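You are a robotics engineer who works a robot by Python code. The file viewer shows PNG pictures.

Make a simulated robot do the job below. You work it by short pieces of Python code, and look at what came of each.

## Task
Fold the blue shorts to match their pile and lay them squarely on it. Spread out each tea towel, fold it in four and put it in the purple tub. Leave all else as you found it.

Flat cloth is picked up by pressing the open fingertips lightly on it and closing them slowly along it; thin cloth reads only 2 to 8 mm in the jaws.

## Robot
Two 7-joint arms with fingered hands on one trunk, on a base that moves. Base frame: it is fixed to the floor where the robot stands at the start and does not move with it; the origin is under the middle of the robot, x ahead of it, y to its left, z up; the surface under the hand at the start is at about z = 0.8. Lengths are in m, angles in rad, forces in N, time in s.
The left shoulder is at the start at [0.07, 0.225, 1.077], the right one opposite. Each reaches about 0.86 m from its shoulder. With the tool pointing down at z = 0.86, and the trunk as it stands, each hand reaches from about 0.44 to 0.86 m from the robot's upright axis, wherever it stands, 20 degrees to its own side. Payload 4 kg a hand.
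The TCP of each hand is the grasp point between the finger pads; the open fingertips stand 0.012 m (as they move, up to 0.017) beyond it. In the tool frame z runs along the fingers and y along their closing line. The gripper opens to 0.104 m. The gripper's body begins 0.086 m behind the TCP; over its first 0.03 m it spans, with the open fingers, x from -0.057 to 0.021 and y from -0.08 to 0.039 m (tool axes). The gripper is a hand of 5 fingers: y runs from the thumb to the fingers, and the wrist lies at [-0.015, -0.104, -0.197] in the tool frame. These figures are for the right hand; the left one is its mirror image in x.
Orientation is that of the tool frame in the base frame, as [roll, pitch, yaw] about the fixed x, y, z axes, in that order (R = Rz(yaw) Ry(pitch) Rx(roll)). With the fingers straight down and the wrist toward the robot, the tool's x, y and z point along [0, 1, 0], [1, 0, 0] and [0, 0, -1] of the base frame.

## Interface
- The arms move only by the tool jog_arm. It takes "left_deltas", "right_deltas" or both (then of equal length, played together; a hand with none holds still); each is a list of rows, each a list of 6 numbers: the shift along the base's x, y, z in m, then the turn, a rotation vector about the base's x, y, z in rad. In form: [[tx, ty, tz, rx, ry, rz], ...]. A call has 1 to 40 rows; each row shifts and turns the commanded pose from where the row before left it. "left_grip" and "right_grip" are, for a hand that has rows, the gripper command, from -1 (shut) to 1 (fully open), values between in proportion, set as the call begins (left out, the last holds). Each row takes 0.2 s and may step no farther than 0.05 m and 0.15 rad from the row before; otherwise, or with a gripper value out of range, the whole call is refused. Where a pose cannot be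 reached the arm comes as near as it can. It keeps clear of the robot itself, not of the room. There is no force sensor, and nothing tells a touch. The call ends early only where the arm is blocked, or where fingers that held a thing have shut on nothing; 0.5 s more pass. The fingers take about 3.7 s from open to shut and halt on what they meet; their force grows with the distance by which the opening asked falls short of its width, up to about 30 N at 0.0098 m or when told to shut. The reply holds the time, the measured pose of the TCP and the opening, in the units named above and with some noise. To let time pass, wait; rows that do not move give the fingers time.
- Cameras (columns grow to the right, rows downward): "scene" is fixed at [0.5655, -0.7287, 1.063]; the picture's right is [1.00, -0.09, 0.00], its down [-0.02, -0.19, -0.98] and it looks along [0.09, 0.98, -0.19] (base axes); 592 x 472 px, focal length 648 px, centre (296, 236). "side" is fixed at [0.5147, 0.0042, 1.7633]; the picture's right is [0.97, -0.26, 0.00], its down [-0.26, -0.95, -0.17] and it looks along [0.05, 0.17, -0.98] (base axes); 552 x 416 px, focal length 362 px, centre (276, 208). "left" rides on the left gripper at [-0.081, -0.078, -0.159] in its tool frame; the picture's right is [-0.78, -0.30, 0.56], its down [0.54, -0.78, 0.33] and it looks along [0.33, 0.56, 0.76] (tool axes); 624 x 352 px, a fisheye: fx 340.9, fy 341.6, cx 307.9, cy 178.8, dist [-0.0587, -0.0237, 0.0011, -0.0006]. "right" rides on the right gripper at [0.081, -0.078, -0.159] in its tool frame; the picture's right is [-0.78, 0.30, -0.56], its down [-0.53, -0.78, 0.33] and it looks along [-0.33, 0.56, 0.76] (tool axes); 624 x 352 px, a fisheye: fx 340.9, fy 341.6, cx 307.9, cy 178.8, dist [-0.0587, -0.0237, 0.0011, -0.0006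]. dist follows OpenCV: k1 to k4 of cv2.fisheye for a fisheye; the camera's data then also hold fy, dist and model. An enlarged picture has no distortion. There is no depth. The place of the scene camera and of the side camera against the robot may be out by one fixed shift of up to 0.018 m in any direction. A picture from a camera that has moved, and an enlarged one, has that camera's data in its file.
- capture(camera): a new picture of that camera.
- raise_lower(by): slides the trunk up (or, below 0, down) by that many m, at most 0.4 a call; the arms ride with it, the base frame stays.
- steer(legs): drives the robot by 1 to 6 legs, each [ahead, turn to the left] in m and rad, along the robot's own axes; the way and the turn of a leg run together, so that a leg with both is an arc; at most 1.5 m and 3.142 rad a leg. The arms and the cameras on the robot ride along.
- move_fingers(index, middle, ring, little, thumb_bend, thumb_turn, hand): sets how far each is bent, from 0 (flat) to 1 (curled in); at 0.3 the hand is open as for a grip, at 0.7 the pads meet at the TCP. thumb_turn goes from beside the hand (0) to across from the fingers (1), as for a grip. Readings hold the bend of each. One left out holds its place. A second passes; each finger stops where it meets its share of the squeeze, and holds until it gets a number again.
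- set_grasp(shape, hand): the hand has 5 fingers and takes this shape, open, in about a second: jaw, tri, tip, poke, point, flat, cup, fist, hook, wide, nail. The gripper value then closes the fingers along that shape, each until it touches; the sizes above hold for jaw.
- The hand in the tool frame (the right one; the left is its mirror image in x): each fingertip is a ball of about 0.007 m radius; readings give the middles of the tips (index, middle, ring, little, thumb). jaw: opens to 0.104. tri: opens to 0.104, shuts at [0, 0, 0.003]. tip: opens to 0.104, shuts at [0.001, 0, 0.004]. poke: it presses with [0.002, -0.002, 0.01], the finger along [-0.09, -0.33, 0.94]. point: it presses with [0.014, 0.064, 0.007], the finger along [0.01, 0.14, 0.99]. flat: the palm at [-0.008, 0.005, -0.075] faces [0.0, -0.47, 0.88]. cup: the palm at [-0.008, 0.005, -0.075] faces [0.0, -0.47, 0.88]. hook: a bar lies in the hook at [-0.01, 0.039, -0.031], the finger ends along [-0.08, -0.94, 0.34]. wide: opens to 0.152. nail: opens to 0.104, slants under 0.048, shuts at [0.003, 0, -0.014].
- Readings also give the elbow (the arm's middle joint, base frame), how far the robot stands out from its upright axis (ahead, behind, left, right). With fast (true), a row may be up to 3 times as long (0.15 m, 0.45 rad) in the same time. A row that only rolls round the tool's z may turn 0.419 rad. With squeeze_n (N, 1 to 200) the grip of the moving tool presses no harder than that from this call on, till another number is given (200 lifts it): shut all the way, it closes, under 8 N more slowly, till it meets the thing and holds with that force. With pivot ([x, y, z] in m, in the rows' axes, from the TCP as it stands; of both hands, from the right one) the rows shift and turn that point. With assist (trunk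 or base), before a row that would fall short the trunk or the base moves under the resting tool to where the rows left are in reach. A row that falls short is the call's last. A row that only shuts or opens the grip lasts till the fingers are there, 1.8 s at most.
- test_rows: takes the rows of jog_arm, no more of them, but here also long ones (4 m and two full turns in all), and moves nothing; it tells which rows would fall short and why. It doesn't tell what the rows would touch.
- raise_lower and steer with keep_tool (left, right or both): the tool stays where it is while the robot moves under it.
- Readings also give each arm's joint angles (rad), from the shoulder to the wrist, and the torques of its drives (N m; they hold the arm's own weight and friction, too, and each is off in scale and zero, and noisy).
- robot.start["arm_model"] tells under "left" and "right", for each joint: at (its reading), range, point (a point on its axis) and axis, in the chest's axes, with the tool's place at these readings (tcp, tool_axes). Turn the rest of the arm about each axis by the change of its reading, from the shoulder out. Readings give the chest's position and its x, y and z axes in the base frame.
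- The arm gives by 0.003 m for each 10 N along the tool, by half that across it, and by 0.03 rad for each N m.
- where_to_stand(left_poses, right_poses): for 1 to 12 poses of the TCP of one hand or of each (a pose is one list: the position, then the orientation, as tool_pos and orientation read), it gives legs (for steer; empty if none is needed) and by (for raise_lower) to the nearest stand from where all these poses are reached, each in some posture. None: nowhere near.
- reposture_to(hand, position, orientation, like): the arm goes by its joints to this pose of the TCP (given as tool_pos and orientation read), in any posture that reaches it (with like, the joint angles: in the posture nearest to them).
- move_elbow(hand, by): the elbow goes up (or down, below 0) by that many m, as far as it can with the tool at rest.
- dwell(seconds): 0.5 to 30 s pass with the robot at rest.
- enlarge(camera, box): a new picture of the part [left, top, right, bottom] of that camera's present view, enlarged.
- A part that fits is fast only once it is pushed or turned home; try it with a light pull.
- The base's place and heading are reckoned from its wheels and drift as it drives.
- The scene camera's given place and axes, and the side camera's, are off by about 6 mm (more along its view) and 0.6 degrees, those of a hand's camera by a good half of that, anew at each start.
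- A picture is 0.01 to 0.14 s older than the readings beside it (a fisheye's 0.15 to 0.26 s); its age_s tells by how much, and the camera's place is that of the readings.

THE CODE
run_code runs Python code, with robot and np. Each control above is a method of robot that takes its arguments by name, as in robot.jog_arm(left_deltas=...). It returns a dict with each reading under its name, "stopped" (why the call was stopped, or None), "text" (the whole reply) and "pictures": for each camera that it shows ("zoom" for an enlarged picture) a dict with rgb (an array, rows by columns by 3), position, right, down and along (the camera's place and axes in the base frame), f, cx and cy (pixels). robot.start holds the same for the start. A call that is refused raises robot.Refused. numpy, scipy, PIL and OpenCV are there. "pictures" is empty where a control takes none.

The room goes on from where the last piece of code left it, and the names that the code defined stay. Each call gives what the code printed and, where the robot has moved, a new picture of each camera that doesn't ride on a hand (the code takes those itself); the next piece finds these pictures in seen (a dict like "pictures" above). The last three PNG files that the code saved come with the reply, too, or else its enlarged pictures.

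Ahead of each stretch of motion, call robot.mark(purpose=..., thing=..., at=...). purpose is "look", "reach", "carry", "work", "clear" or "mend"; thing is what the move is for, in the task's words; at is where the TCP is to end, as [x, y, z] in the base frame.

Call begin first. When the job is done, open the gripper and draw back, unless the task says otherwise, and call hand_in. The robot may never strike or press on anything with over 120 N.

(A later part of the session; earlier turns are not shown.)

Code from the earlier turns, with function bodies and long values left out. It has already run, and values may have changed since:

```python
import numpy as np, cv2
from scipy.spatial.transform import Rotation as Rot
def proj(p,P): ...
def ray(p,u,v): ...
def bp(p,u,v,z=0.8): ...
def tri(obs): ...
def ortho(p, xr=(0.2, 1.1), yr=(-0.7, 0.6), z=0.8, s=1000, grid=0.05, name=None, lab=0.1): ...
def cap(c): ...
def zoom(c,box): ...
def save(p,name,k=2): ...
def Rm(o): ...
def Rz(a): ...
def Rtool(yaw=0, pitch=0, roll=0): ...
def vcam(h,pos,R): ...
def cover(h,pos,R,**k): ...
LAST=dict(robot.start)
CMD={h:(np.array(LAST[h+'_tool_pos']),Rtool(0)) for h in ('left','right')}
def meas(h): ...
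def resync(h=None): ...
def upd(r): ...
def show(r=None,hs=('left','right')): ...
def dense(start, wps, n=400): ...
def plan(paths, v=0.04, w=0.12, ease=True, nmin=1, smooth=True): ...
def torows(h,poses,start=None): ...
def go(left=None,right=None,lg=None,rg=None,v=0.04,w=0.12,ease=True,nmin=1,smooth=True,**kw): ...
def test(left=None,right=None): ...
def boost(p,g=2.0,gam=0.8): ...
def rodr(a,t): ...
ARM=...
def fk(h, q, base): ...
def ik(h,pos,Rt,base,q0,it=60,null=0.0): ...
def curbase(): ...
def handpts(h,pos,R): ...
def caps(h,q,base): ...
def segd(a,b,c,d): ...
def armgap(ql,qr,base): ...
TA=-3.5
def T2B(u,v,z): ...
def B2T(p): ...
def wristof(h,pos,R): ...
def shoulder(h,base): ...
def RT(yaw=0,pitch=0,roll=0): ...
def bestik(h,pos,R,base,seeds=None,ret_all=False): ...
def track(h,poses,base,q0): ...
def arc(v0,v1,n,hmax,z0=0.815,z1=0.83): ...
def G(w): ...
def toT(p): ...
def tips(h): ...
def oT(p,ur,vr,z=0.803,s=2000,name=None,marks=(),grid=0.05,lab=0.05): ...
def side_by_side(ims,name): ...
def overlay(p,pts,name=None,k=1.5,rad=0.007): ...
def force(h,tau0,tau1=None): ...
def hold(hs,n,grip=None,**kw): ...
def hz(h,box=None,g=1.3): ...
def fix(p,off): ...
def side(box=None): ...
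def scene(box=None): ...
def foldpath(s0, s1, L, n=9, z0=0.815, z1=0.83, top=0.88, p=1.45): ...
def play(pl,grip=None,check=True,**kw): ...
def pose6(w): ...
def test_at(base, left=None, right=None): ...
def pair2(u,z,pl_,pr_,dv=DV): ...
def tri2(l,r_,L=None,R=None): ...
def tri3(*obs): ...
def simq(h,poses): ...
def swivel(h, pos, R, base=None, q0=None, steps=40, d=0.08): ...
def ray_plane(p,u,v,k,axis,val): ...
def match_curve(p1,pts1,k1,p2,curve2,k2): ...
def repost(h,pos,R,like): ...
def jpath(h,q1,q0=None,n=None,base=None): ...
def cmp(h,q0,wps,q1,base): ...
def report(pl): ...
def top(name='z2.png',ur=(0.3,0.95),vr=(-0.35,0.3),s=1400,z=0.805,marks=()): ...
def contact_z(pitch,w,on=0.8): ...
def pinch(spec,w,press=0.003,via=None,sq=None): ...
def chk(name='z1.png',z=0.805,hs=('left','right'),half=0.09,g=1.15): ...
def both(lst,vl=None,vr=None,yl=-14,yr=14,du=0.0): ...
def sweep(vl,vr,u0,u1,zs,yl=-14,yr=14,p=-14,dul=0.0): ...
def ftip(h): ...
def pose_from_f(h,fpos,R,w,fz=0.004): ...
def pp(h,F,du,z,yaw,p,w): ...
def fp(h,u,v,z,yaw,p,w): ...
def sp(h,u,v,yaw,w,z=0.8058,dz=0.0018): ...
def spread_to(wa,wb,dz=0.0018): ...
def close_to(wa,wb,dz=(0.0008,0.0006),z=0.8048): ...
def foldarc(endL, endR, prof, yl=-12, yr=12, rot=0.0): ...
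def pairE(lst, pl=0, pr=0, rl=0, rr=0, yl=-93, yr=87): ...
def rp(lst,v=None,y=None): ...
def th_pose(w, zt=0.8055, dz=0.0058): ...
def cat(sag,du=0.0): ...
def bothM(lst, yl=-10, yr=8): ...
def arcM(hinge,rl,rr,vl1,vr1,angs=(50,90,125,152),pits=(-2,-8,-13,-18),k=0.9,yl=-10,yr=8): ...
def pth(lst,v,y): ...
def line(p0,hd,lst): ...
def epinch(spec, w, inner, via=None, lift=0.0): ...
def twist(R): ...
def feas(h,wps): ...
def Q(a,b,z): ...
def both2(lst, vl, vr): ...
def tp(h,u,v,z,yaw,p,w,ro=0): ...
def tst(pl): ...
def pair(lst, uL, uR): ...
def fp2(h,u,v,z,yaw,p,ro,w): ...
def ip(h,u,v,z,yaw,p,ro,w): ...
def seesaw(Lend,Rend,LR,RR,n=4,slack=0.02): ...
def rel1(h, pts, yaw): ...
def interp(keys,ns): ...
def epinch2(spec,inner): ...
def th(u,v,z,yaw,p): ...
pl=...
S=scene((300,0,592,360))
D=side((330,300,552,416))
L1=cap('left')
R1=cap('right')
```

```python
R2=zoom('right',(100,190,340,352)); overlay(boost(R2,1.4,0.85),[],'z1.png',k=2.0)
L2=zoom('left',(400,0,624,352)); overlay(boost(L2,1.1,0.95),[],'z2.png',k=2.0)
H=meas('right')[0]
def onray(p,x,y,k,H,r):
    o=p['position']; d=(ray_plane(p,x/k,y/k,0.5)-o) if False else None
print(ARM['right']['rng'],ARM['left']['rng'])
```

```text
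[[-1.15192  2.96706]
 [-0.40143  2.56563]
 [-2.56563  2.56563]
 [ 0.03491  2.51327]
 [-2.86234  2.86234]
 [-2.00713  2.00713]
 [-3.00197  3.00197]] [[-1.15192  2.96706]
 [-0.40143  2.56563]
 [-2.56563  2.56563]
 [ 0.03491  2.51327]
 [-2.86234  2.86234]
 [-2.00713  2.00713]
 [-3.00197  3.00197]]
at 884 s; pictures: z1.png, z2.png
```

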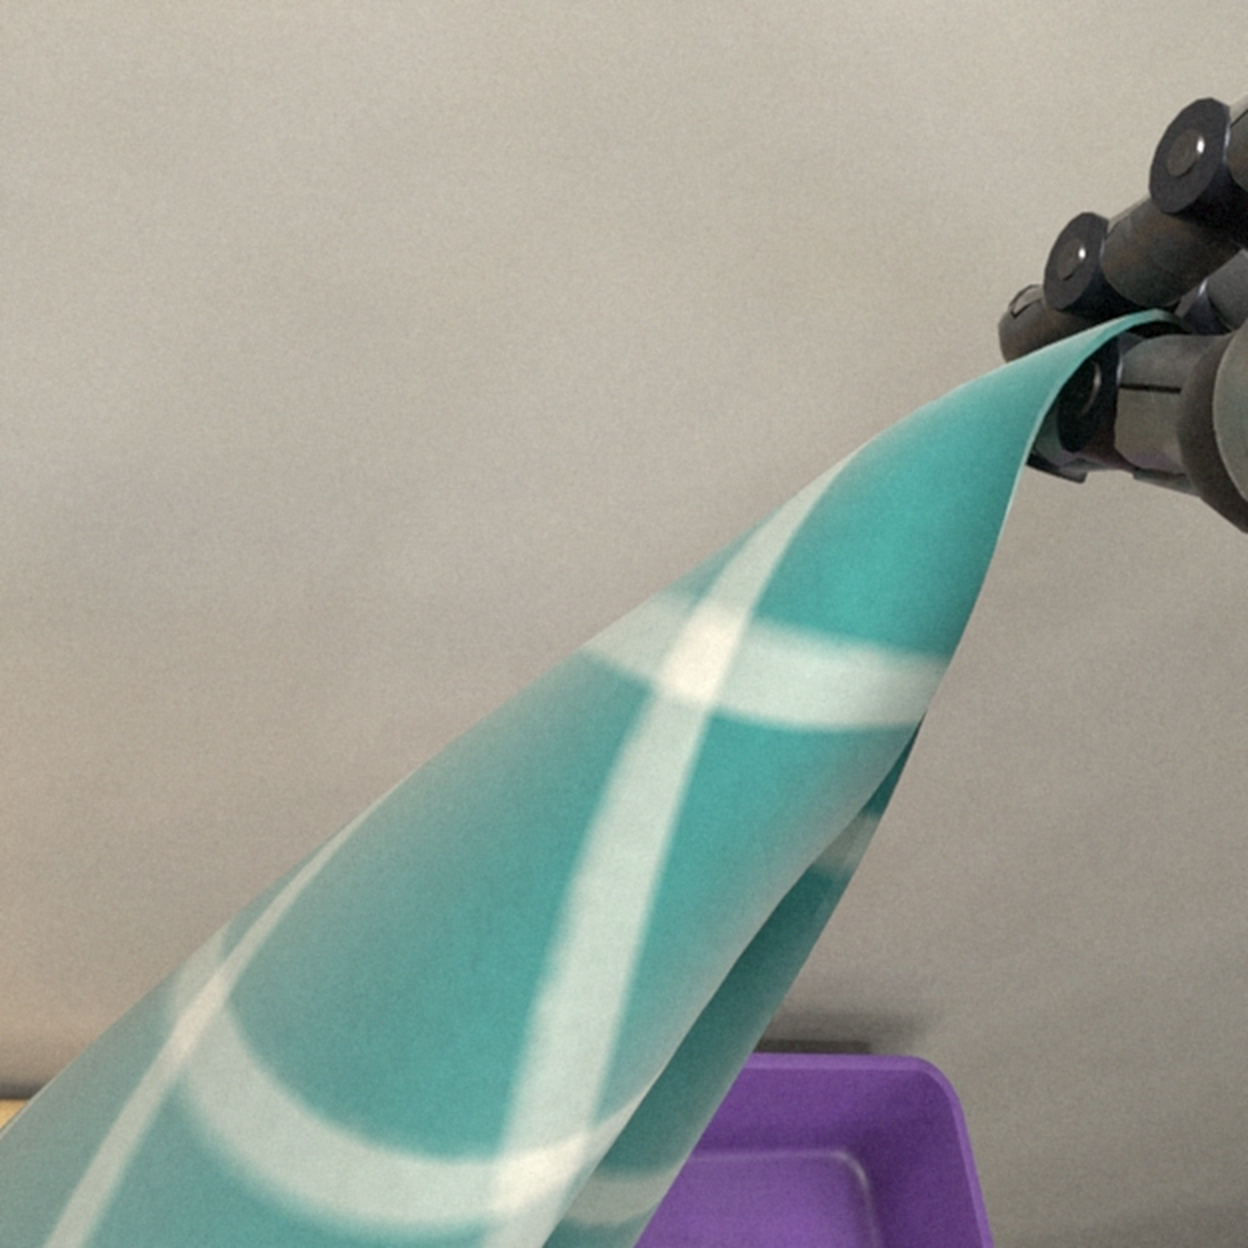

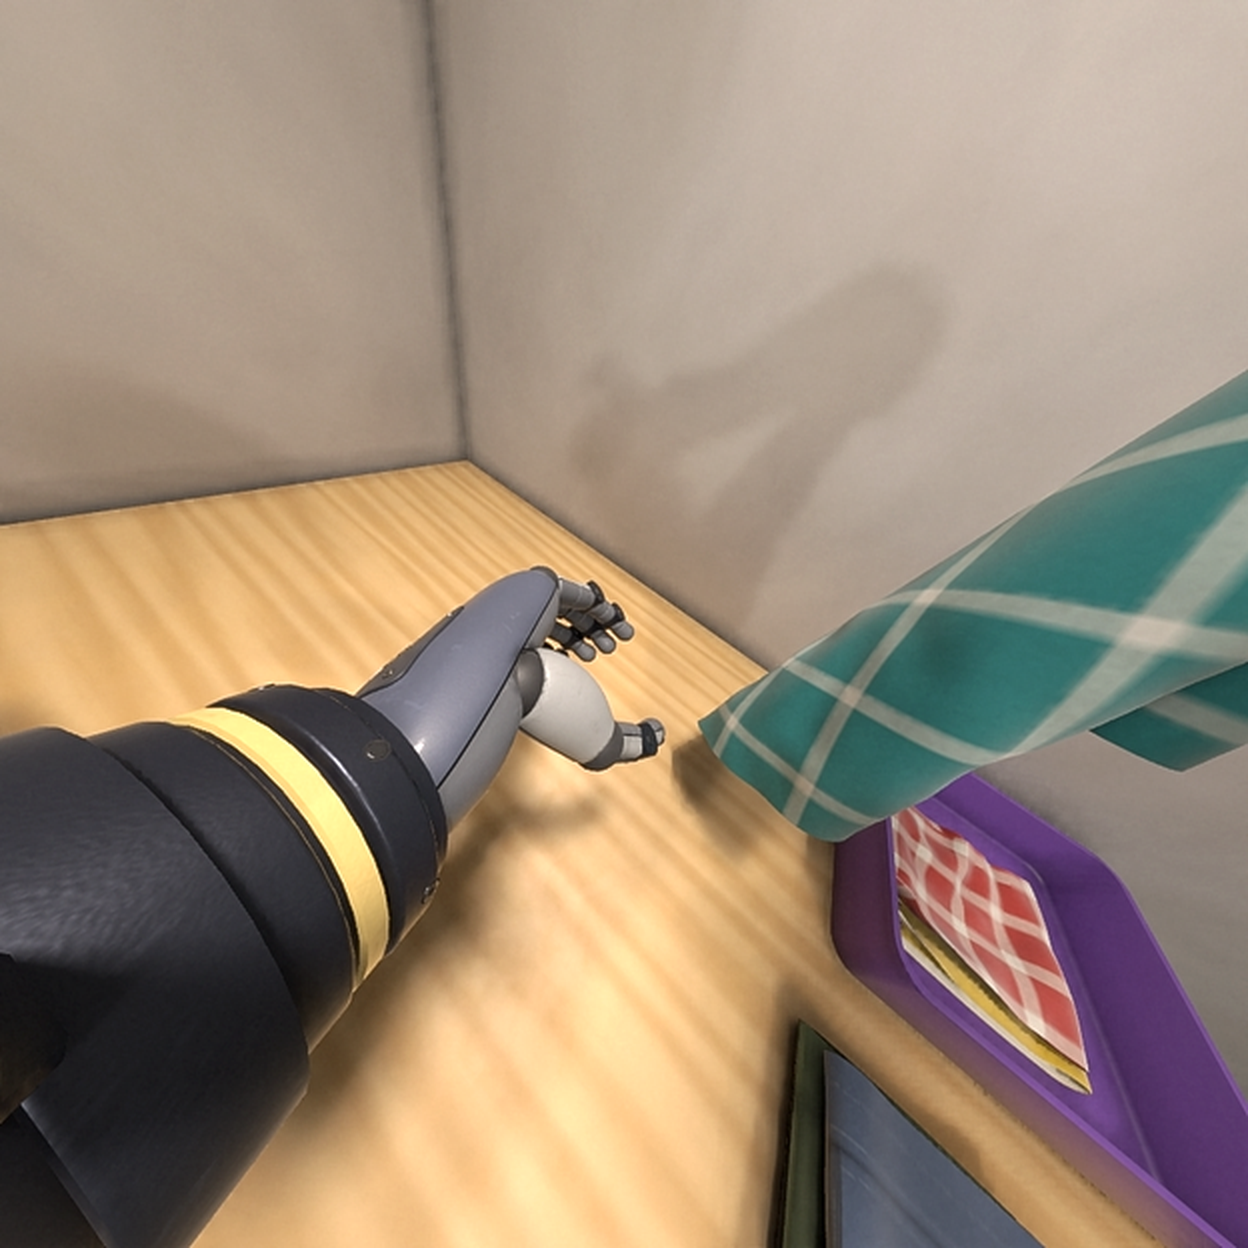

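```python
print(tri3((S,788,900,2),(L2,699,722,2)))
print(tri3((S,788,900,2),(D,268,505,2)))
print(tri3((S,788,900,2),(D,310,515,2)))
print(tri3((L2,699,722,2),(D,268,505,2)))
print('nose',tri3((S,497,655,2),(L2,832,841,2)),tri3((S,497,655,2),(D,200,765,2)))
H=B2T(meas('right')[0]); print(H)
for v in np.arange(-0.32,-0.12,0.03):
    X=ray_plane(S,788,900,2,1,v); Y=ray_plane(S,1086,531,2,1,v); print(X.round(3),np.linalg.norm(X-H).round(3),Y.round(3),np.linalg.norm(Y-H).round(3))
```

```text
(array([ 0.734, -0.191,  0.871]), array([0.0046, 0.0046]))
(array([ 0.725, -0.19 ,  0.871]), array([0.0135, 0.0135]))
(array([ 0.733, -0.196,  0.874]), array([0.0042, 0.0042]))
(array([ 0.703, -0.18 ,  0.904]), array([0.0015, 0.0015]))
nose (array([ 0.64 , -0.278,  0.973]), array([0.0013, 0.0013])) (array([ 0.638, -0.256,  0.967]), array([0.0023, 0.0023]))
[ 0.74711475 -0.27390062  1.4101    ]
[ 0.704 -0.32   0.922] 0.492 [ 0.768 -0.32   1.009] 0.404
[ 0.712 -0.29   0.911] 0.501 [ 0.781 -0.29   1.005] 0.407
[ 0.72  -0.26   0.899] 0.512 [ 0.794 -0.26   1.   ] 0.413
[ 0.728 -0.23   0.888] 0.524 [ 0.807 -0.23   0.996] 0.421
[ 0.736 -0.2    0.877] 0.538 [ 0.82  -0.2    0.992] 0.431
[ 0.744 -0.17   0.866] 0.554 [ 0.833 -0.17   0.987] 0.444
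[ 0.752 -0.14   0.854] 0.572 [ 0.846 -0.14   0.983] 0.458
at 884 s; pictures: none, as the robot has not moved
```

```python
print(TA)
def hmodel(R):
    R=Rot.from_euler('z',-TA,degrees=True).as_matrix()@R
    n=-R[:,1]; c=0.819*R[:,0]+0.574*R[:,2]; g=np.array([0,0,-1.])
    a=np.cross(n,c-g); a/=np.linalg.norm(a); cp=c-(c@a)*a; gp=g-(g@a)*a
    ang=np.arctan2(a@np.cross(cp,gp),cp@gp); n2=Rot.from_rotvec(a*ang).apply(n)
    return np.degrees(np.arctan2(n2[1],n2[0]))%360, np.degrees(np.arccos(cp@gp/(cp@cp)))*np.sign(n@g)
print(hmodel(CMD['right'][1]))
res=[]
for pos in [(0.75,-0.275,1.41),(0.78,-0.22,1.39),(0.70,-0.30,1.39)]:
  for pit in (30,50,70,90,110):
    for ro in (-50,-25,0,25,50):
        best=None
        for yaw in (-40,-55,-70,-85,-100,-115,-130):
            e,m,q=feas('right',[(T2B(*pos),RT((yaw-15)/2,(pit+40)/2,ro/2)),(T2B(*pos),RT(yaw,pit,ro))])
            if e<0.002 and m>0.04: best=(yaw,q)
            else: break
        if best: res.append((hmodel(RT(best[0],pit,ro)),pos,best[0],pit,ro,best[1].round(2)))
res.sort(key=lambda r:r[0][0])
for r in res[:14]: print(np.round(r[0]),*r[1:])
```

```text
-3.5
(np.float64(272.70139615241544), np.float64(103.46536138042401))
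[180.  92.] (0.75, -0.275, 1.41) -85 110 50 [ 1.95  0.36 -2.08  1.76 -0.49 -1.88  1.45]
[180.  92.] (0.78, -0.22, 1.39) -85 110 50 [ 1.89  0.16 -2.11  1.53 -0.42 -1.87  1.51]
[186. 100.] (0.75, -0.275, 1.41) -55 110 25 [ 1.88  0.38 -2.07  1.71 -0.66 -1.88  1.59]
[186. 100.] (0.78, -0.22, 1.39) -55 110 25 [ 1.83  0.18 -2.11  1.48 -0.58 -1.88  1.65]
[195.  92.] (0.7, -0.3, 1.39) -70 110 50 [ 1.9   0.64 -2.07  2.07 -0.73 -1.75  1.54]
[200.  90.] (0.78, -0.22, 1.39) -85 90 50 [ 1.85  0.1  -1.94  1.45 -0.26 -1.97  1.64]
[201. 100.] (0.7, -0.3, 1.39) -40 110 25 [ 1.8   0.66 -2.02  2.   -0.91 -1.74  1.68]
[205.  90.] (0.75, -0.275, 1.41) -55 90 25 [ 1.88  0.35 -1.88  1.76 -0.35 -1.93  1.61]
[205.  90.] (0.78, -0.22, 1.39) -55 90 25 [ 1.84  0.16 -1.91  1.52 -0.31 -1.91  1.67]
[215.  90.] (0.75, -0.275, 1.41) -70 90 50 [ 1.85  0.47 -1.84  1.86 -0.42 -1.78  1.67]
[215.  90.] (0.7, -0.3, 1.39) -70 90 50 [ 1.86  0.57 -1.89  2.08 -0.47 -1.9   1.64]
[220.  90.] (0.7, -0.3, 1.39) -40 90 25 [ 1.81  0.64 -1.83  2.11 -0.52 -1.79  1.66]
[225.  94.] (0.78, -0.22, 1.39) -55 70 25 [ 1.84  0.15 -1.71  1.51 -0.04 -1.93  1.69]
[233. 101.] (0.75, -0.275, 1.41) -70 70 50 [ 1.82  0.42 -1.66  1.83 -0.18 -1.88  1.77]
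at 884 s; pictures: none, as the robot has not moved
```

```python
from scipy.optimize import minimize
print({k:v for k,v in robot.start.items() if k not in('pictures','arm_model','text')}.keys())
b0=curbase(); print(b0)
def toTR(R): return Rot.from_euler('z',-TA,degrees=True).as_matrix()@R
def best_right(pos,cz,q0,h0):
    b=(b0[0],b0[1],b0[2],cz); lo,hi=ARM['right']['rng'].T; q=np.array(q0); hh=h0; path=[]
    for it in range(25):
        def f(x):
            p,R,pts,_=fk('right',x,b); hd,ang=hmodel(R); return (hd-hh+180)%360-180
        cons=[{'type':'eq','fun':lambda x:(fk('right',x,b)[0]-T2B(*pos))*10},
              {'type':'ineq','fun':lambda x:115-abs(hmodel(fk('right',x,b)[1])[1])},
              {'type':'ineq','fun':lambda x:(fk('right',x,b)[1][:,1][2]-0.35)},
              {'type':'ineq','fun':lambda x:(fk('right',x,b)[2][5][2]-pos[2]+0.03)}]
        r=minimize(lambda x:f(x)/50,q,method='SLSQP',constraints=cons,bounds=list(zip(np.maximum(lo+0.08,q-0.25),np.minimum(hi-0.08,q+0.25))),options={'maxiter':40})
        d=f(r.x); q=r.x; hh+=d
        if abs(d)<0.5 and it>2: break
    p,R,pts,_=fk('right',q,b)
    return round(hh),np.round(np.linalg.norm(p-T2B(*pos)),3),q.round(2),B2T(pts[3]).round(2),B2T(pts[5]).round(2),toTR(R)[:,2].round(2),toTR(R)[:,1].round(2)
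for cz in (1.15,1.285,1.40):
    for pos in [(0.72,-0.275,1.39),(0.70,-0.15,1.39)]:
        print(cz,pos,*best_right(pos,cz,LAST['right_joint angles'],273))
for P in [(0.70,-0.28,1.0),(0.70,-0.15,1.0),(0.62,-0.15,1.0),(0.70,-0.05,1.0)]:
    for ro in (-58,-85):
        last=None
        for hd in range(-40,50,10):
            e,m,q=feas('left',[(T2B(*P),RT(90+hd,0,ro))])
            if e<0.002 and m>0.03: last=hd,q.round(2)
        print(P,ro,last)
```

```text
dict_keys(['stopped', 'time', 'left_tool_pos', 'left_orientation', 'left_gripper_width', 'left_shape', 'left_bend', 'left_fingertips', 'left_joint angles', 'left_joint torques', 'left_elbow', 'right_tool_pos', 'right_orientation', 'right_gripper_width', 'right_shape', 'right_bend', 'right_fingertips', 'right_joint angles', 'right_joint torques', 'right_elbow', 'trunk travel left (down, up)', 'robot x, y, heading', 'stands out', 'chest position', 'chest axes'])
(0.0969, -0.1606, np.float64(-3.686774804566638), 1.2846)
1.15 (0.72, -0.275, 1.39) 49 0.0 [ 2.14 -0.32 -2.08  0.52  0.57 -1.93  0.06] [ 0.44 -0.26  1.31] [ 0.67 -0.06  1.37] [-0.24 -0.97 -0.03] [ 0.9  -0.24  0.36]
1.15 (0.7, -0.15, 1.39) 74 0.0 [ 2.12 -0.32 -1.65  0.88  0.25 -1.93  0.06] [ 0.44 -0.26  1.31] [0.56 0.02 1.36] [ 0.19 -0.98  0.01] [0.91 0.19 0.38]
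1.285 (0.72, -0.275, 1.39) 54 0.0 [ 2.23 -0.32 -2.49  1.04  1.14 -1.93  0.62] [ 0.43 -0.27  1.46] [ 0.65 -0.06  1.37] [-0.15 -0.99 -0.04] [ 0.92 -0.16  0.35]
1.285 (0.7, -0.15, 1.39) 78 0.0 [ 2.22 -0.32 -2.09  1.22  0.81 -1.93  0.61] [ 0.43 -0.26  1.46] [0.55 0.01 1.37] [ 0.27 -0.96 -0.04] [0.91 0.24 0.35]
1.4 (0.72, -0.275, 1.39) 63 0.0 [ 2.11 -0.28 -2.49  1.3   1.07 -1.93  0.94] [ 0.45 -0.28  1.55] [ 0.62 -0.08  1.37] [ 0.01 -1.   -0.04] [ 0.94 -0.01  0.35]
1.4 (0.7, -0.15, 1.39) 86 0.0 [ 2.09 -0.32 -2.21  1.43  0.77 -1.93  0.9 ] [ 0.45 -0.26  1.54] [ 0.53 -0.01  1.37] [ 0.4  -0.91 -0.04] [0.86 0.36 0.35]
(0.7, -0.28, 1.0) -58 (-10, array([ 0.75, -0.37, -1.16,  1.07, -0.6 , -1.79,  2.74]))
(0.7, -0.28, 1.0) -85 None
(0.7, -0.15, 1.0) -58 (0, array([ 0.69, -0.09, -1.1 ,  1.41, -0.61, -1.95,  2.7 ]))
(0.7, -0.15, 1.0) -85 None
(0.62, -0.15, 1.0) -58 (-20, array([ 0.55,  0.16, -1.23,  1.91, -0.6 , -1.88,  2.56]))
(0.62, -0.15, 1.0) -85 None
(0.7, -0.05, 1.0) -58 (0, array([ 0.64,  0.18, -1.05,  1.68, -0.54, -1.92,  2.65]))
(0.7, -0.05, 1.0) -85 None
at 884 s; pictures: none, as the robot has not moved
```

```python
pl=plan({'right':[(T2B(0.735,-0.26,1.41),RT(32,40,-2)),(T2B(0.72,-0.245,1.41),RT(80,40,-2))],
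         'left':[(T2B(0.655,-0.035,1.035),RT(28,0,-56)),(T2B(0.71,0.0,1.065),RT(0,0,-58))]},v=0.03,w=0.10); report(pl); print(tst(pl))
print(LAST['trunk travel left (down, up)'])
```

```text
right 18 rows; ikerr 0.0 elbow end [ 0.46 -0.55  1.31] minz 1.31 max v -0.52 wrist minz 1.49 q end [ 1.62  0.57 -0.89  1.13  2.22 -1.22 -0.75] margin [1.05 0.89 1.22 0.7  0.65 0.37 1.77] max step 0.2
left 18 rows; ikerr 0.0002 elbow end [0.35 0.34 1.23] minz 1.04 max v 0.35 wrist minz 1.12 q end [ 1.24  1.04 -1.52  1.67  2.02 -0.29  0.5 ] margin [1.54 0.94 0.77 0.29 0.84 0.45 0.6 ] max step 0.56
span [0.423 0.455] gap 0.27
every row is in reach
left fingertips at the last pose, as now bent (base frame): [[0.742, -0.052, 1.068], [0.741, -0.043, 1.053], [0.743, -0.031, 1.042], [0.746, -0.013, 1.036], [0.671, -0.044, 1.063]]
right fingertips at the last pose, as now bent (base fram
[-0.78, 0.16]
at 884 s; pictures: scene, side
```

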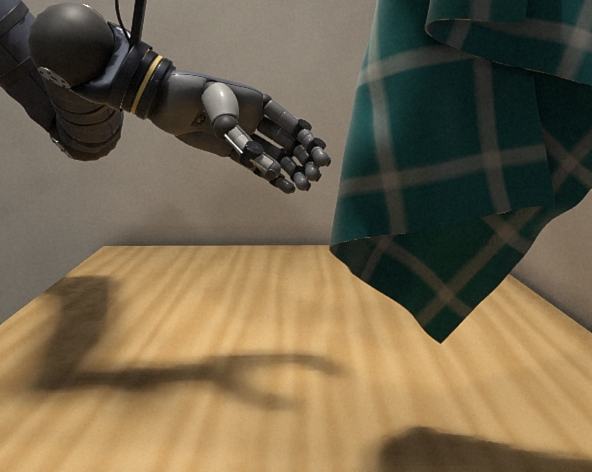

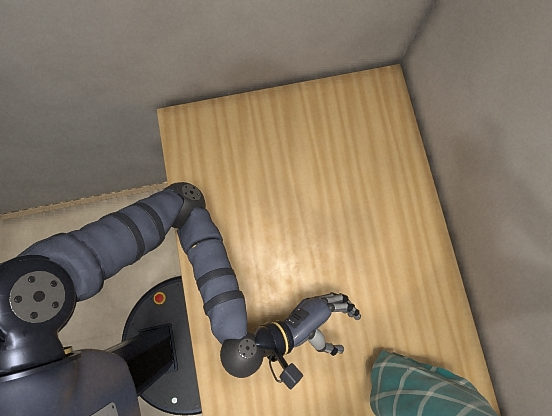

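```python
pl=plan({'right':[(T2B(0.735,-0.26,1.41),RT(36,40,-2)),(T2B(0.72,-0.245,1.41),RT(88,40,-2))],
         'left':[(T2B(0.64,-0.04,1.04),RT(36,0,-54)),(T2B(0.67,-0.005,1.075),RT(20,0,-52))]},v=0.03,w=0.10); report(pl)
robot.mark(purpose='reach',thing='teal tea towel, the outer fold that hides its corner',at=list(map(float,T2B(0.67,-0.005,1.075))))
play(pl,{'left':G(0.085)}); upd(robot.dwell(seconds=2.0)); show(); print(LAST['right_fingertips'])
L1=cap('left'); overlay(L1,[],'z2.png',k=2.5)
```

```text
right 19 rows; ikerr 0.0001 elbow end [ 0.47 -0.52  1.32] minz 1.31 max v -0.52 wrist minz 1.49 q end [ 1.65  0.48 -0.87  0.94  2.29 -1.39 -0.89] margin [1.05 0.89 1.22 0.7  0.57 0.37 1.77] max step 0.2
left 19 rows; ikerr 0.0003 elbow end [0.32 0.35 1.18] minz 1.04 max v 0.35 wrist minz 1.12 q end [ 0.87  1.08 -1.08  2.09  0.57 -0.71  1.91] margin [1.72 0.93 1.42 0.27 2.29 0.43 0.6 ] max step 0.07
span [0.415 0.455] gap 0.269
t 890.1 stopped: None base [0.0964, -0.1605, -0.067] chest z 1.2845
  left [ 0.6675 -0.0462  1.0754] err [-0.9 -0.3  0.4] 0.4deg w 0.083 q [0.855, 1.072, -1.058, 2.1, 0.571, -0.728, 1.908] elb [0.336, 0.331, 1.178]
  right [ 0.7008 -0.2866  1.4106] err [-2.9  1.9  0.6] 0.3deg w 0.0 q [1.632, 0.485, -0.84, 0.97, 2.258, -1.384, -0.864] elb [0.44, -0.549, 1.316]
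[[0.0049, 0.0038, 0.0035], [-0.0124, 0.0037, 0.005], [-0.0276, 0.0, 0.0001], [-0.043, 0.0013, -0.0121], [-0.0028, -0.0036, 0.0044]]
at 890 s; pictures: scene, side, z2.png
```

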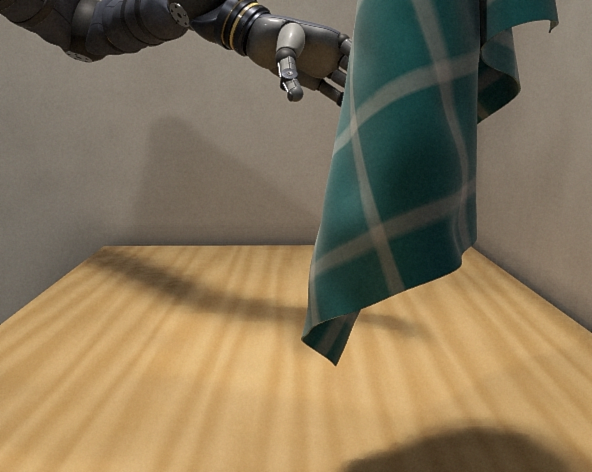

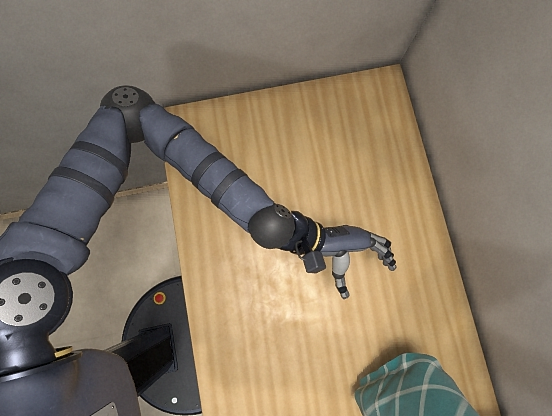

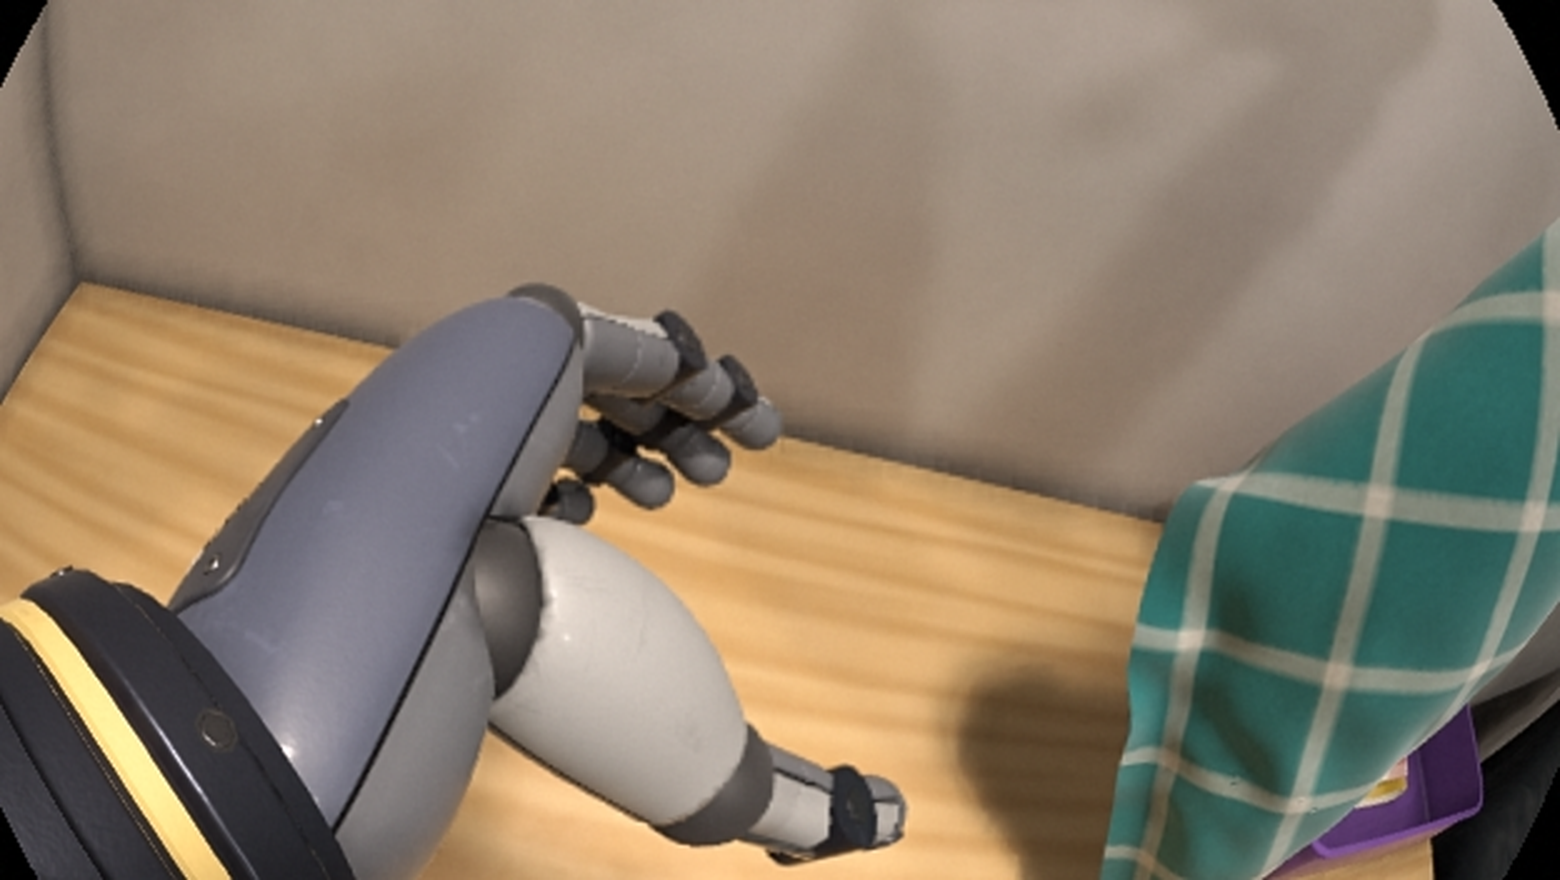

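```python
S=scene((250,0,592,380)); D=side((320,300,500,416)); L2=zoom('left',(380,60,624,352))
overlay(boost(S,1.6,0.8),[],'z1.png',k=2.0)
side_by_side([overlay(D,[],k=1.7),hz('right')],'z2.png')
overlay(L2,[],'z3.png',k=1.8)
```

```text
at 890 s; pictures: z1.png, z2.png, z3.png
```

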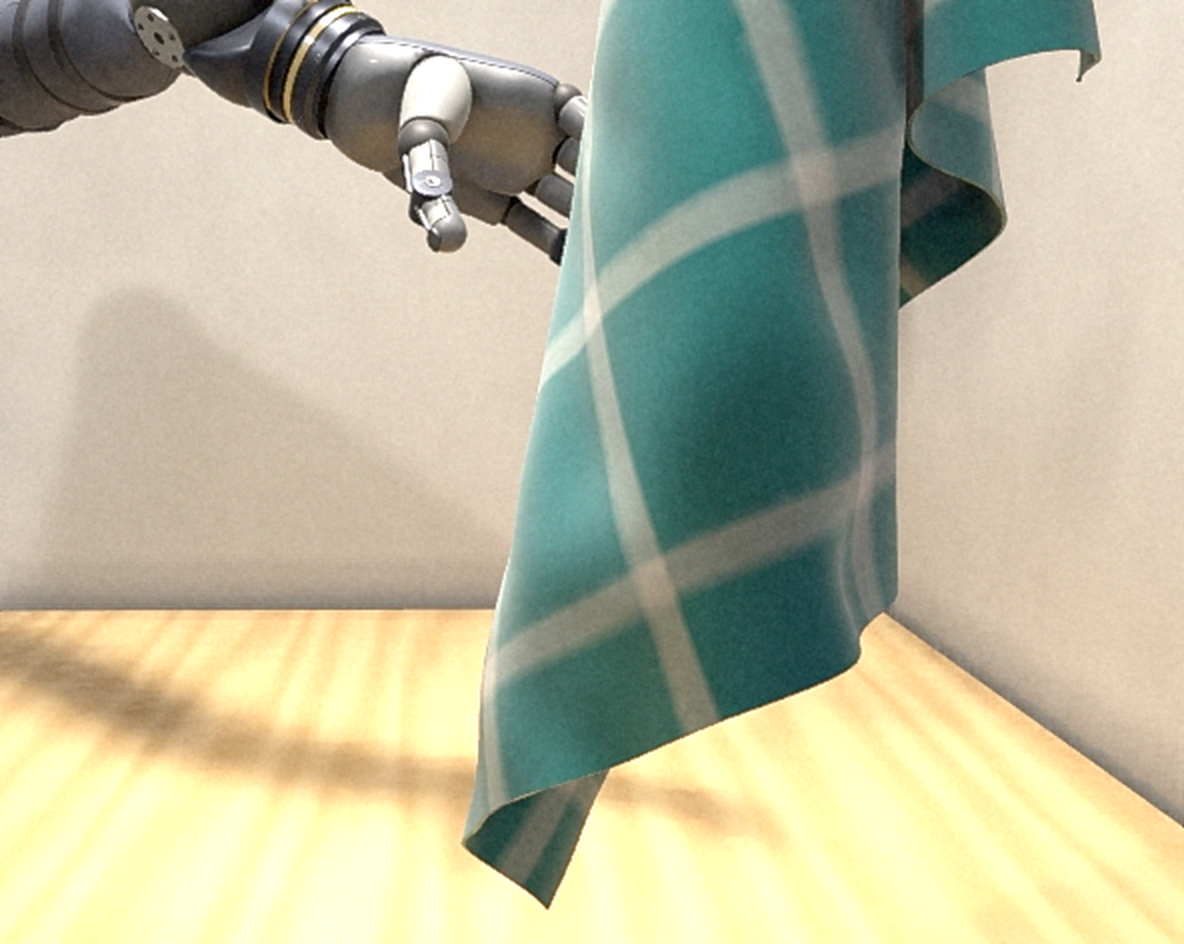

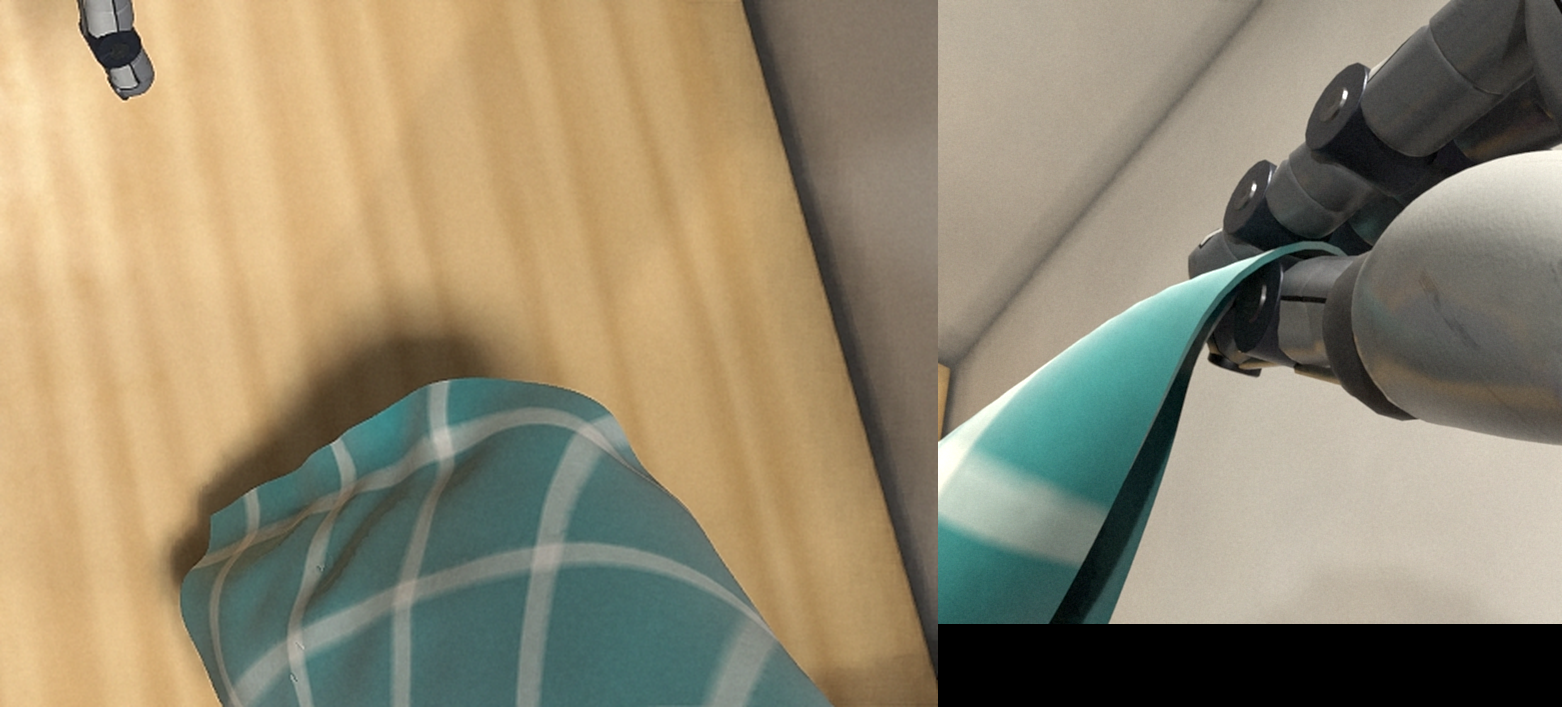

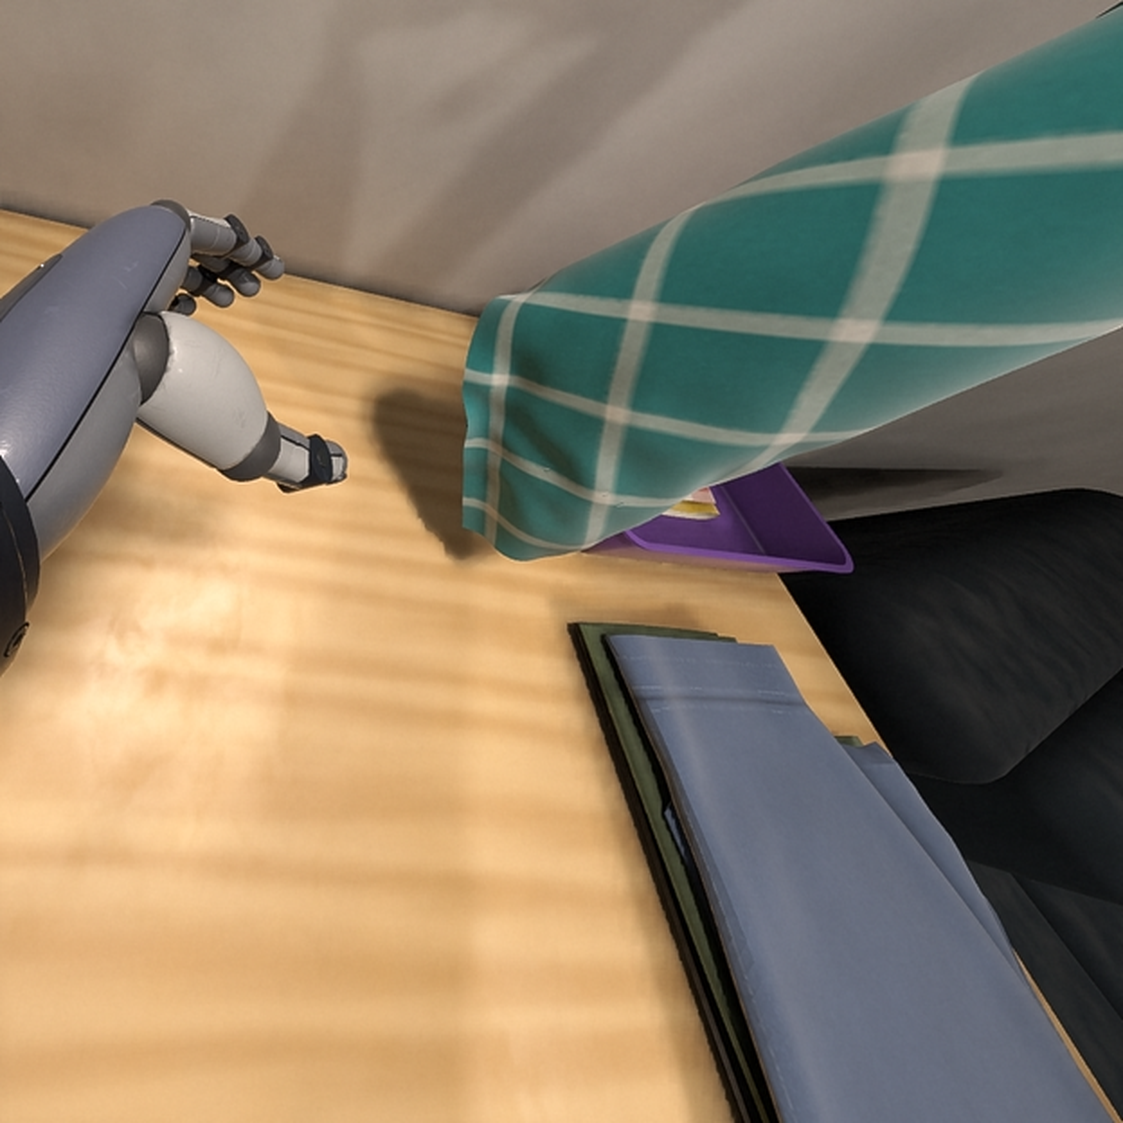

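```python
H=B2T(meas('right')[0])
for nm,d,l in [('Cd',(211,515),(463,527)),('s1',(251,491),(463,502)),('s2',(338,439),(464,443)),('s3',(440,380),(464,376)),('s4',(612,413),(497,297)),('x3',(441,445),(500,379)),('x4',(583,428),(515,298))]:
    X,r=tri3((D,*d,1.7),(L2,*l,1.8)); print(nm,X,r,np.linalg.norm(X-H).round(3))
print(tri3((D,211,515,1.7),(L2,463,527,1.8),(S,548,909,2)))
print('s4',tri3((D,612,413,1.7),(S,995,185,2)),'s3',tri3((D,440,380,1.7),(S,915,297,2)))
for v in (-0.16,-0.19,-0.22,-0.25,-0.28,-0.31):
    print(v,ray_plane(S,1005,215,2,1,v).round(3),ray_plane(S,910,135,2,1,v).round(3),ray_plane(S,1080,82,2,1,v).round(3),ray_plane(S,897,605,2,1,v).round(3))
```

```text
Cd [ 0.641 -0.236  0.878] [0. 0.] 0.538
s1 [ 0.656 -0.222  0.904] [0.0004 0.0004] 0.511
s2 [ 0.685 -0.193  0.959] [0.0001 0.0001] 0.456
s3 [ 0.716 -0.166  1.01 ] [0.0008 0.0008] 0.408
s4 [ 0.76  -0.176  1.055] [0.0002 0.0002] 0.364
x3 [ 0.707 -0.182  1.026] [0.0009 0.0009] 0.39
x4 [ 0.744 -0.173  1.072] [0.0014 0.0014] 0.347
(array([ 0.644, -0.238,  0.874]), array([0.0021, 0.0019, 0.0036]))
s4 (array([ 0.771, -0.177,  1.081]), array([0.0206, 0.0206])) s3 (array([ 0.739, -0.168,  1.044]), array([0.0323, 0.0323]))
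-0.16 [ 0.801 -0.16   1.081] [ 0.769 -0.16   1.107] [ 0.823 -0.16   1.123] [ 0.773 -0.16   0.951]
-0.19 [ 0.79 -0.19  1.08] [ 0.76  -0.19   1.104] [ 0.811 -0.19   1.12 ] [ 0.763 -0.19   0.957]
-0.22 [ 0.779 -0.22   1.079] [ 0.75  -0.22   1.102] [ 0.799 -0.22   1.116] [ 0.754 -0.22   0.964]
-0.25 [ 0.768 -0.25   1.078] [ 0.741 -0.25   1.099] [ 0.786 -0.25   1.113] [ 0.745 -0.25   0.97 ]
-0.28 [ 0.757 -0.28   1.077] [ 0.732 -0.28   1.097] [ 0.774 -0.28   1.11 ] [ 0.735 -0.28   0.976]
-0.31 [ 0.746 -0.31   1.076] [ 0.723 -0.31   1.094] [ 0.762 -0.31   1.106] [ 0.726 -0.31   0.982]
at 890 s; pictures: none, as the robot has not moved
```

```python
for yw,ro in ((-12,-38),(-12,-30),(-5,-35)):
    Rk=RT(yw,0,ro); P=T2B(0.735,-0.213,1.105)
    pl=plan({'left':[(P-Rk[:,2]*0.05+T2B(0,0,0)*0+Rz(TA)@np.array([0.008,0.045,-0.02]),Rk),(P,Rk)]},v=0.025,w=0.09); report(pl)
    print([B2T(p).round(3) for p,R in pl['left']][::2])
```

```text
left 12 rows; ikerr 0.0002 elbow end [0.48 0.19 1.22] minz 1.18 max v 0.35 wrist minz 1.19 q end [ 1.34  0.43 -1.32  1.47  1.22 -0.81  1.06] margin [1.62 0.83 1.24 0.46 1.47 1.17 1.18] max step 0.15
[array([ 0.679, -0.012,  1.081]), array([ 0.709, -0.041,  1.102]), array([ 0.733, -0.077,  1.117]), array([ 0.747, -0.116,  1.124]), array([ 0.749, -0.16 ,  1.122]), array([ 0.738, -0.204,  1.109])]
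left 12 rows; ikerr 0.0002 elbow end [0.49 0.17 1.23] minz 1.18 max v 0.35 wrist minz 1.2 q end [ 1.37  0.38 -1.33  1.47  1.14 -0.94  1.08] margin [1.57 0.78 1.23 0.46 1.59 1.05 1.19] max step 0.14
[array([ 0.679, -0.012,  1.082]), array([ 0.709, -0.041,  1.106]), array([ 0.732, -0.077,  1.121]), array([ 0.745, -0.116,  1.127]), array([ 0.748, -0.159,  1.127]), array([ 0.738, -0.204,  1.11 ])]
left 11 rows; ikerr 0.0002 elbow end [0.48 0.18 1.21] minz 1.18 max v 0.35 wrist minz 1.19 q end [ 1.33  0.41 -1.3   1.53  1.01 -0.92  1.29] margin [1.62 0.81 1.26 0.45 1.71 1.08 1.17] max step 0.12
[array([ 0.679, -0.013,  1.082]), array([ 0.709, -0.045,  1.104]), array([ 0.732, -0.085,  1.12 ]), array([ 0.745, -0.132,  1.126]), array([ 0.743, -0.181,  1.118]), array([ 0.735, -0.213,  1.105])]
at 890 s; pictures: none, as the robot has not moved
```

```python
Rk=RT(-12,0,-38)
robot.mark(purpose='reach',thing='teal tea towel, the outer fold that hides its corner',at=list(map(float,T2B(0.735,-0.213,1.105))))
pl=plan({'left':[(T2B(0.73,-0.08,1.105),RT(-6,0,-42)),(T2B(0.745,-0.15,1.112),Rk)]},v=0.025,w=0.09); play(pl,{'left':1.0}); show()
D=side((350,290,500,416)); L2=zoom('left',(200,100,520,352))
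side_by_side([overlay(D,tips('left'),k=1.7),overlay(L2,tips('left'),k=1.5)],'z2.png')
```

```text
t 892.6 stopped: None base [0.0964, -0.1605, -0.067] chest z 1.2852
  left [ 0.7336 -0.1958  1.1123] err [-0.9 -0.6  0.3] 0.2deg w 0.103 q [1.332, 0.56, -1.292, 1.489, 1.363, -0.81, 0.909] elb [0.473, 0.2, 1.222]
  right [ 0.7009 -0.2866  1.4106] err [-2.8  1.9  0.6] 0.3deg w 0.0 q [1.63, 0.487, -0.84, 0.972, 2.258, -1.384, -0.864] elb [0.44, -0.549, 1.316]
at 893 s; pictures: scene, side, z2.png
```

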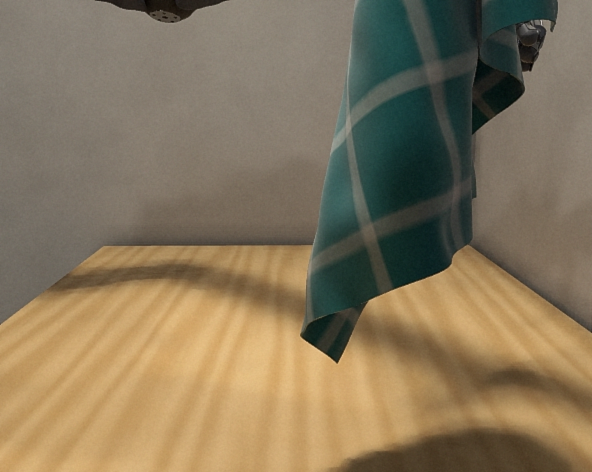

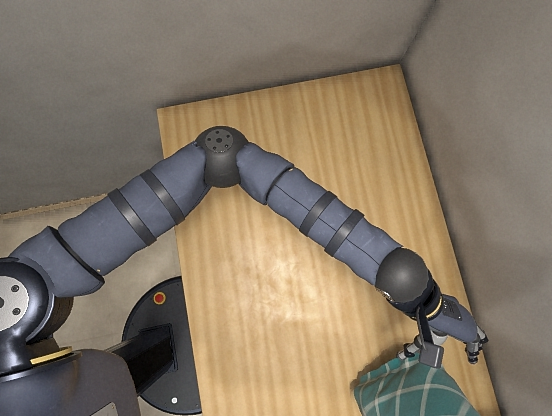

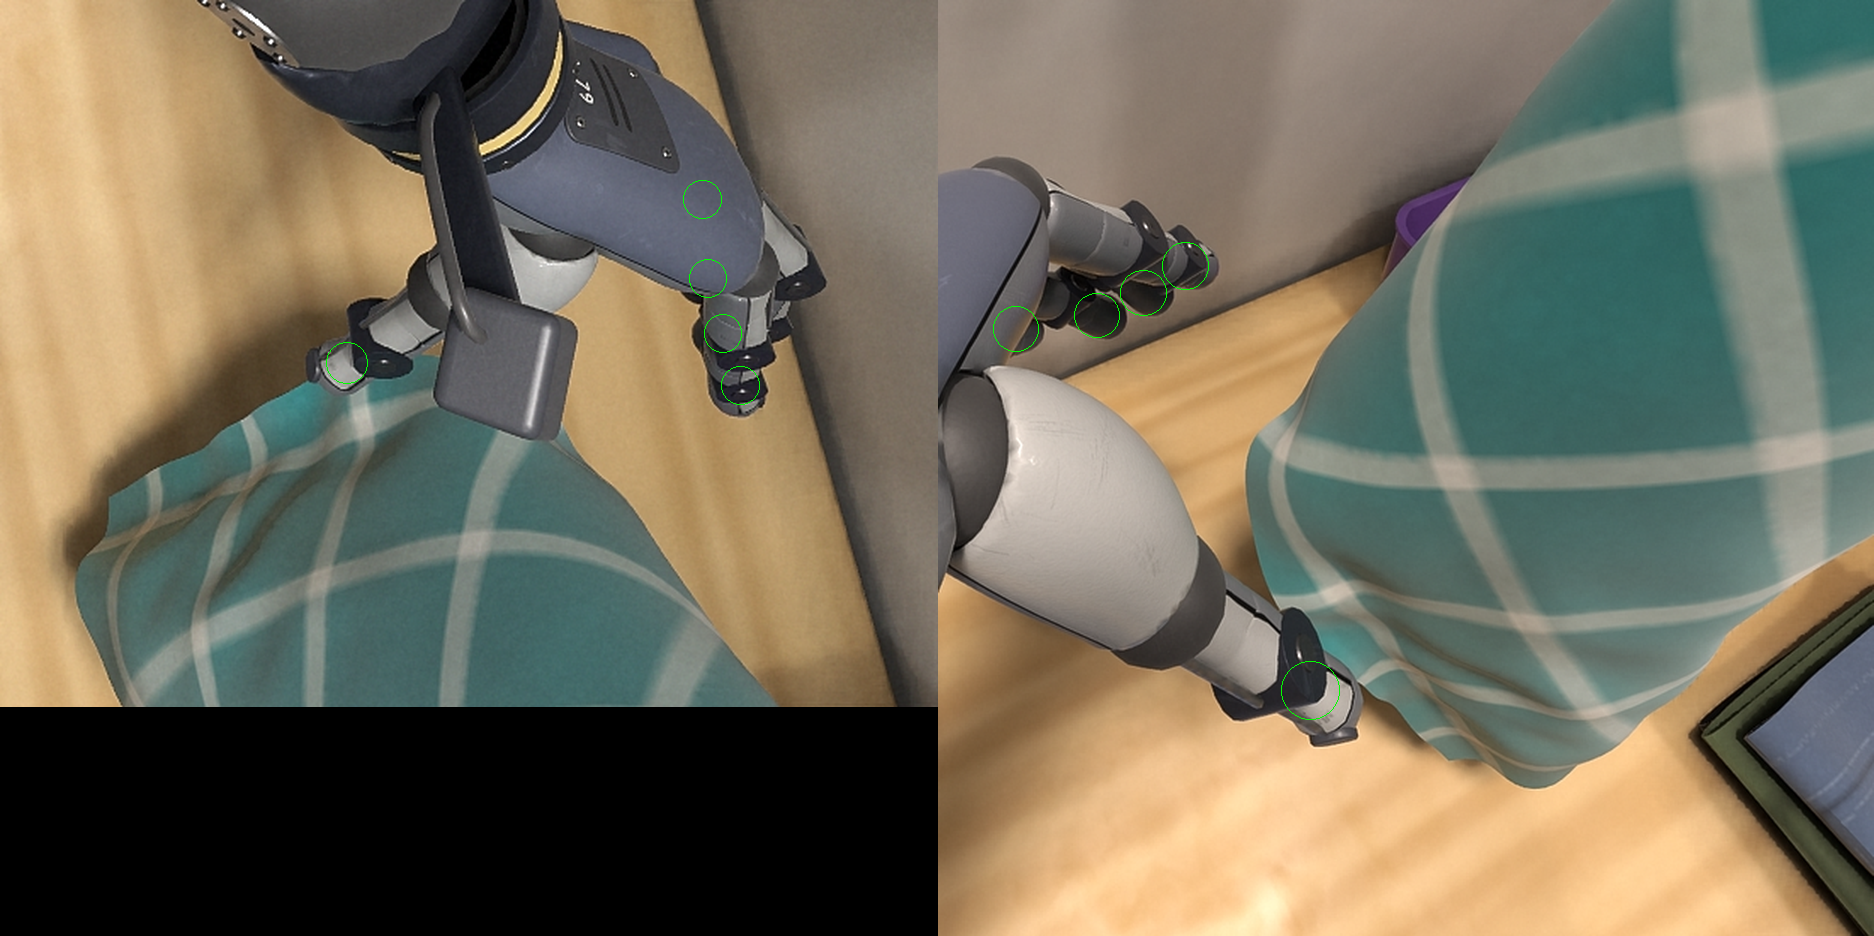

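```python
P=T2B(0.740,-0.200,1.100)
play(plan({'left':[(P,Rk)]},nmin=4),{'left':G(0.075)})
hold(['left'],14,{'left':-1},check=False); show(); print(LAST['left_fingertips'])
D=side((350,290,500,416))
side_by_side([overlay(D,[],k=1.7),hz('left',(200,110,440,350),g=1.1)],'z2.png')
```

```text
t 900.9 stopped: None base [0.0964, -0.1605, -0.067] chest z 1.2852
  left [ 0.7255 -0.2456  1.1005] err [-0.9 -0.8  0.5] 0.3deg w 0.0 q [1.321, 0.45, -1.314, 1.464, 1.244, -0.798, 1.028] elb [0.486, 0.166, 1.215]
  right [ 0.7009 -0.2868  1.4105] err [-2.8  1.7  0.5] 0.3deg w 0.0 q [1.63, 0.485, -0.84, 0.972, 2.258, -1.384, -0.864] elb [0.44, -0.549, 1.316]
[[-0.0078, 0.0022, 0.0044], [0.0108, 0.0023, 0.0051], [0.0278, -0.001, 0.0012], [0.0427, 0.0023, -0.0122], [0.0025, -0.01, 0.0023]]
at 901 s; pictures: scene, side, z2.png
```

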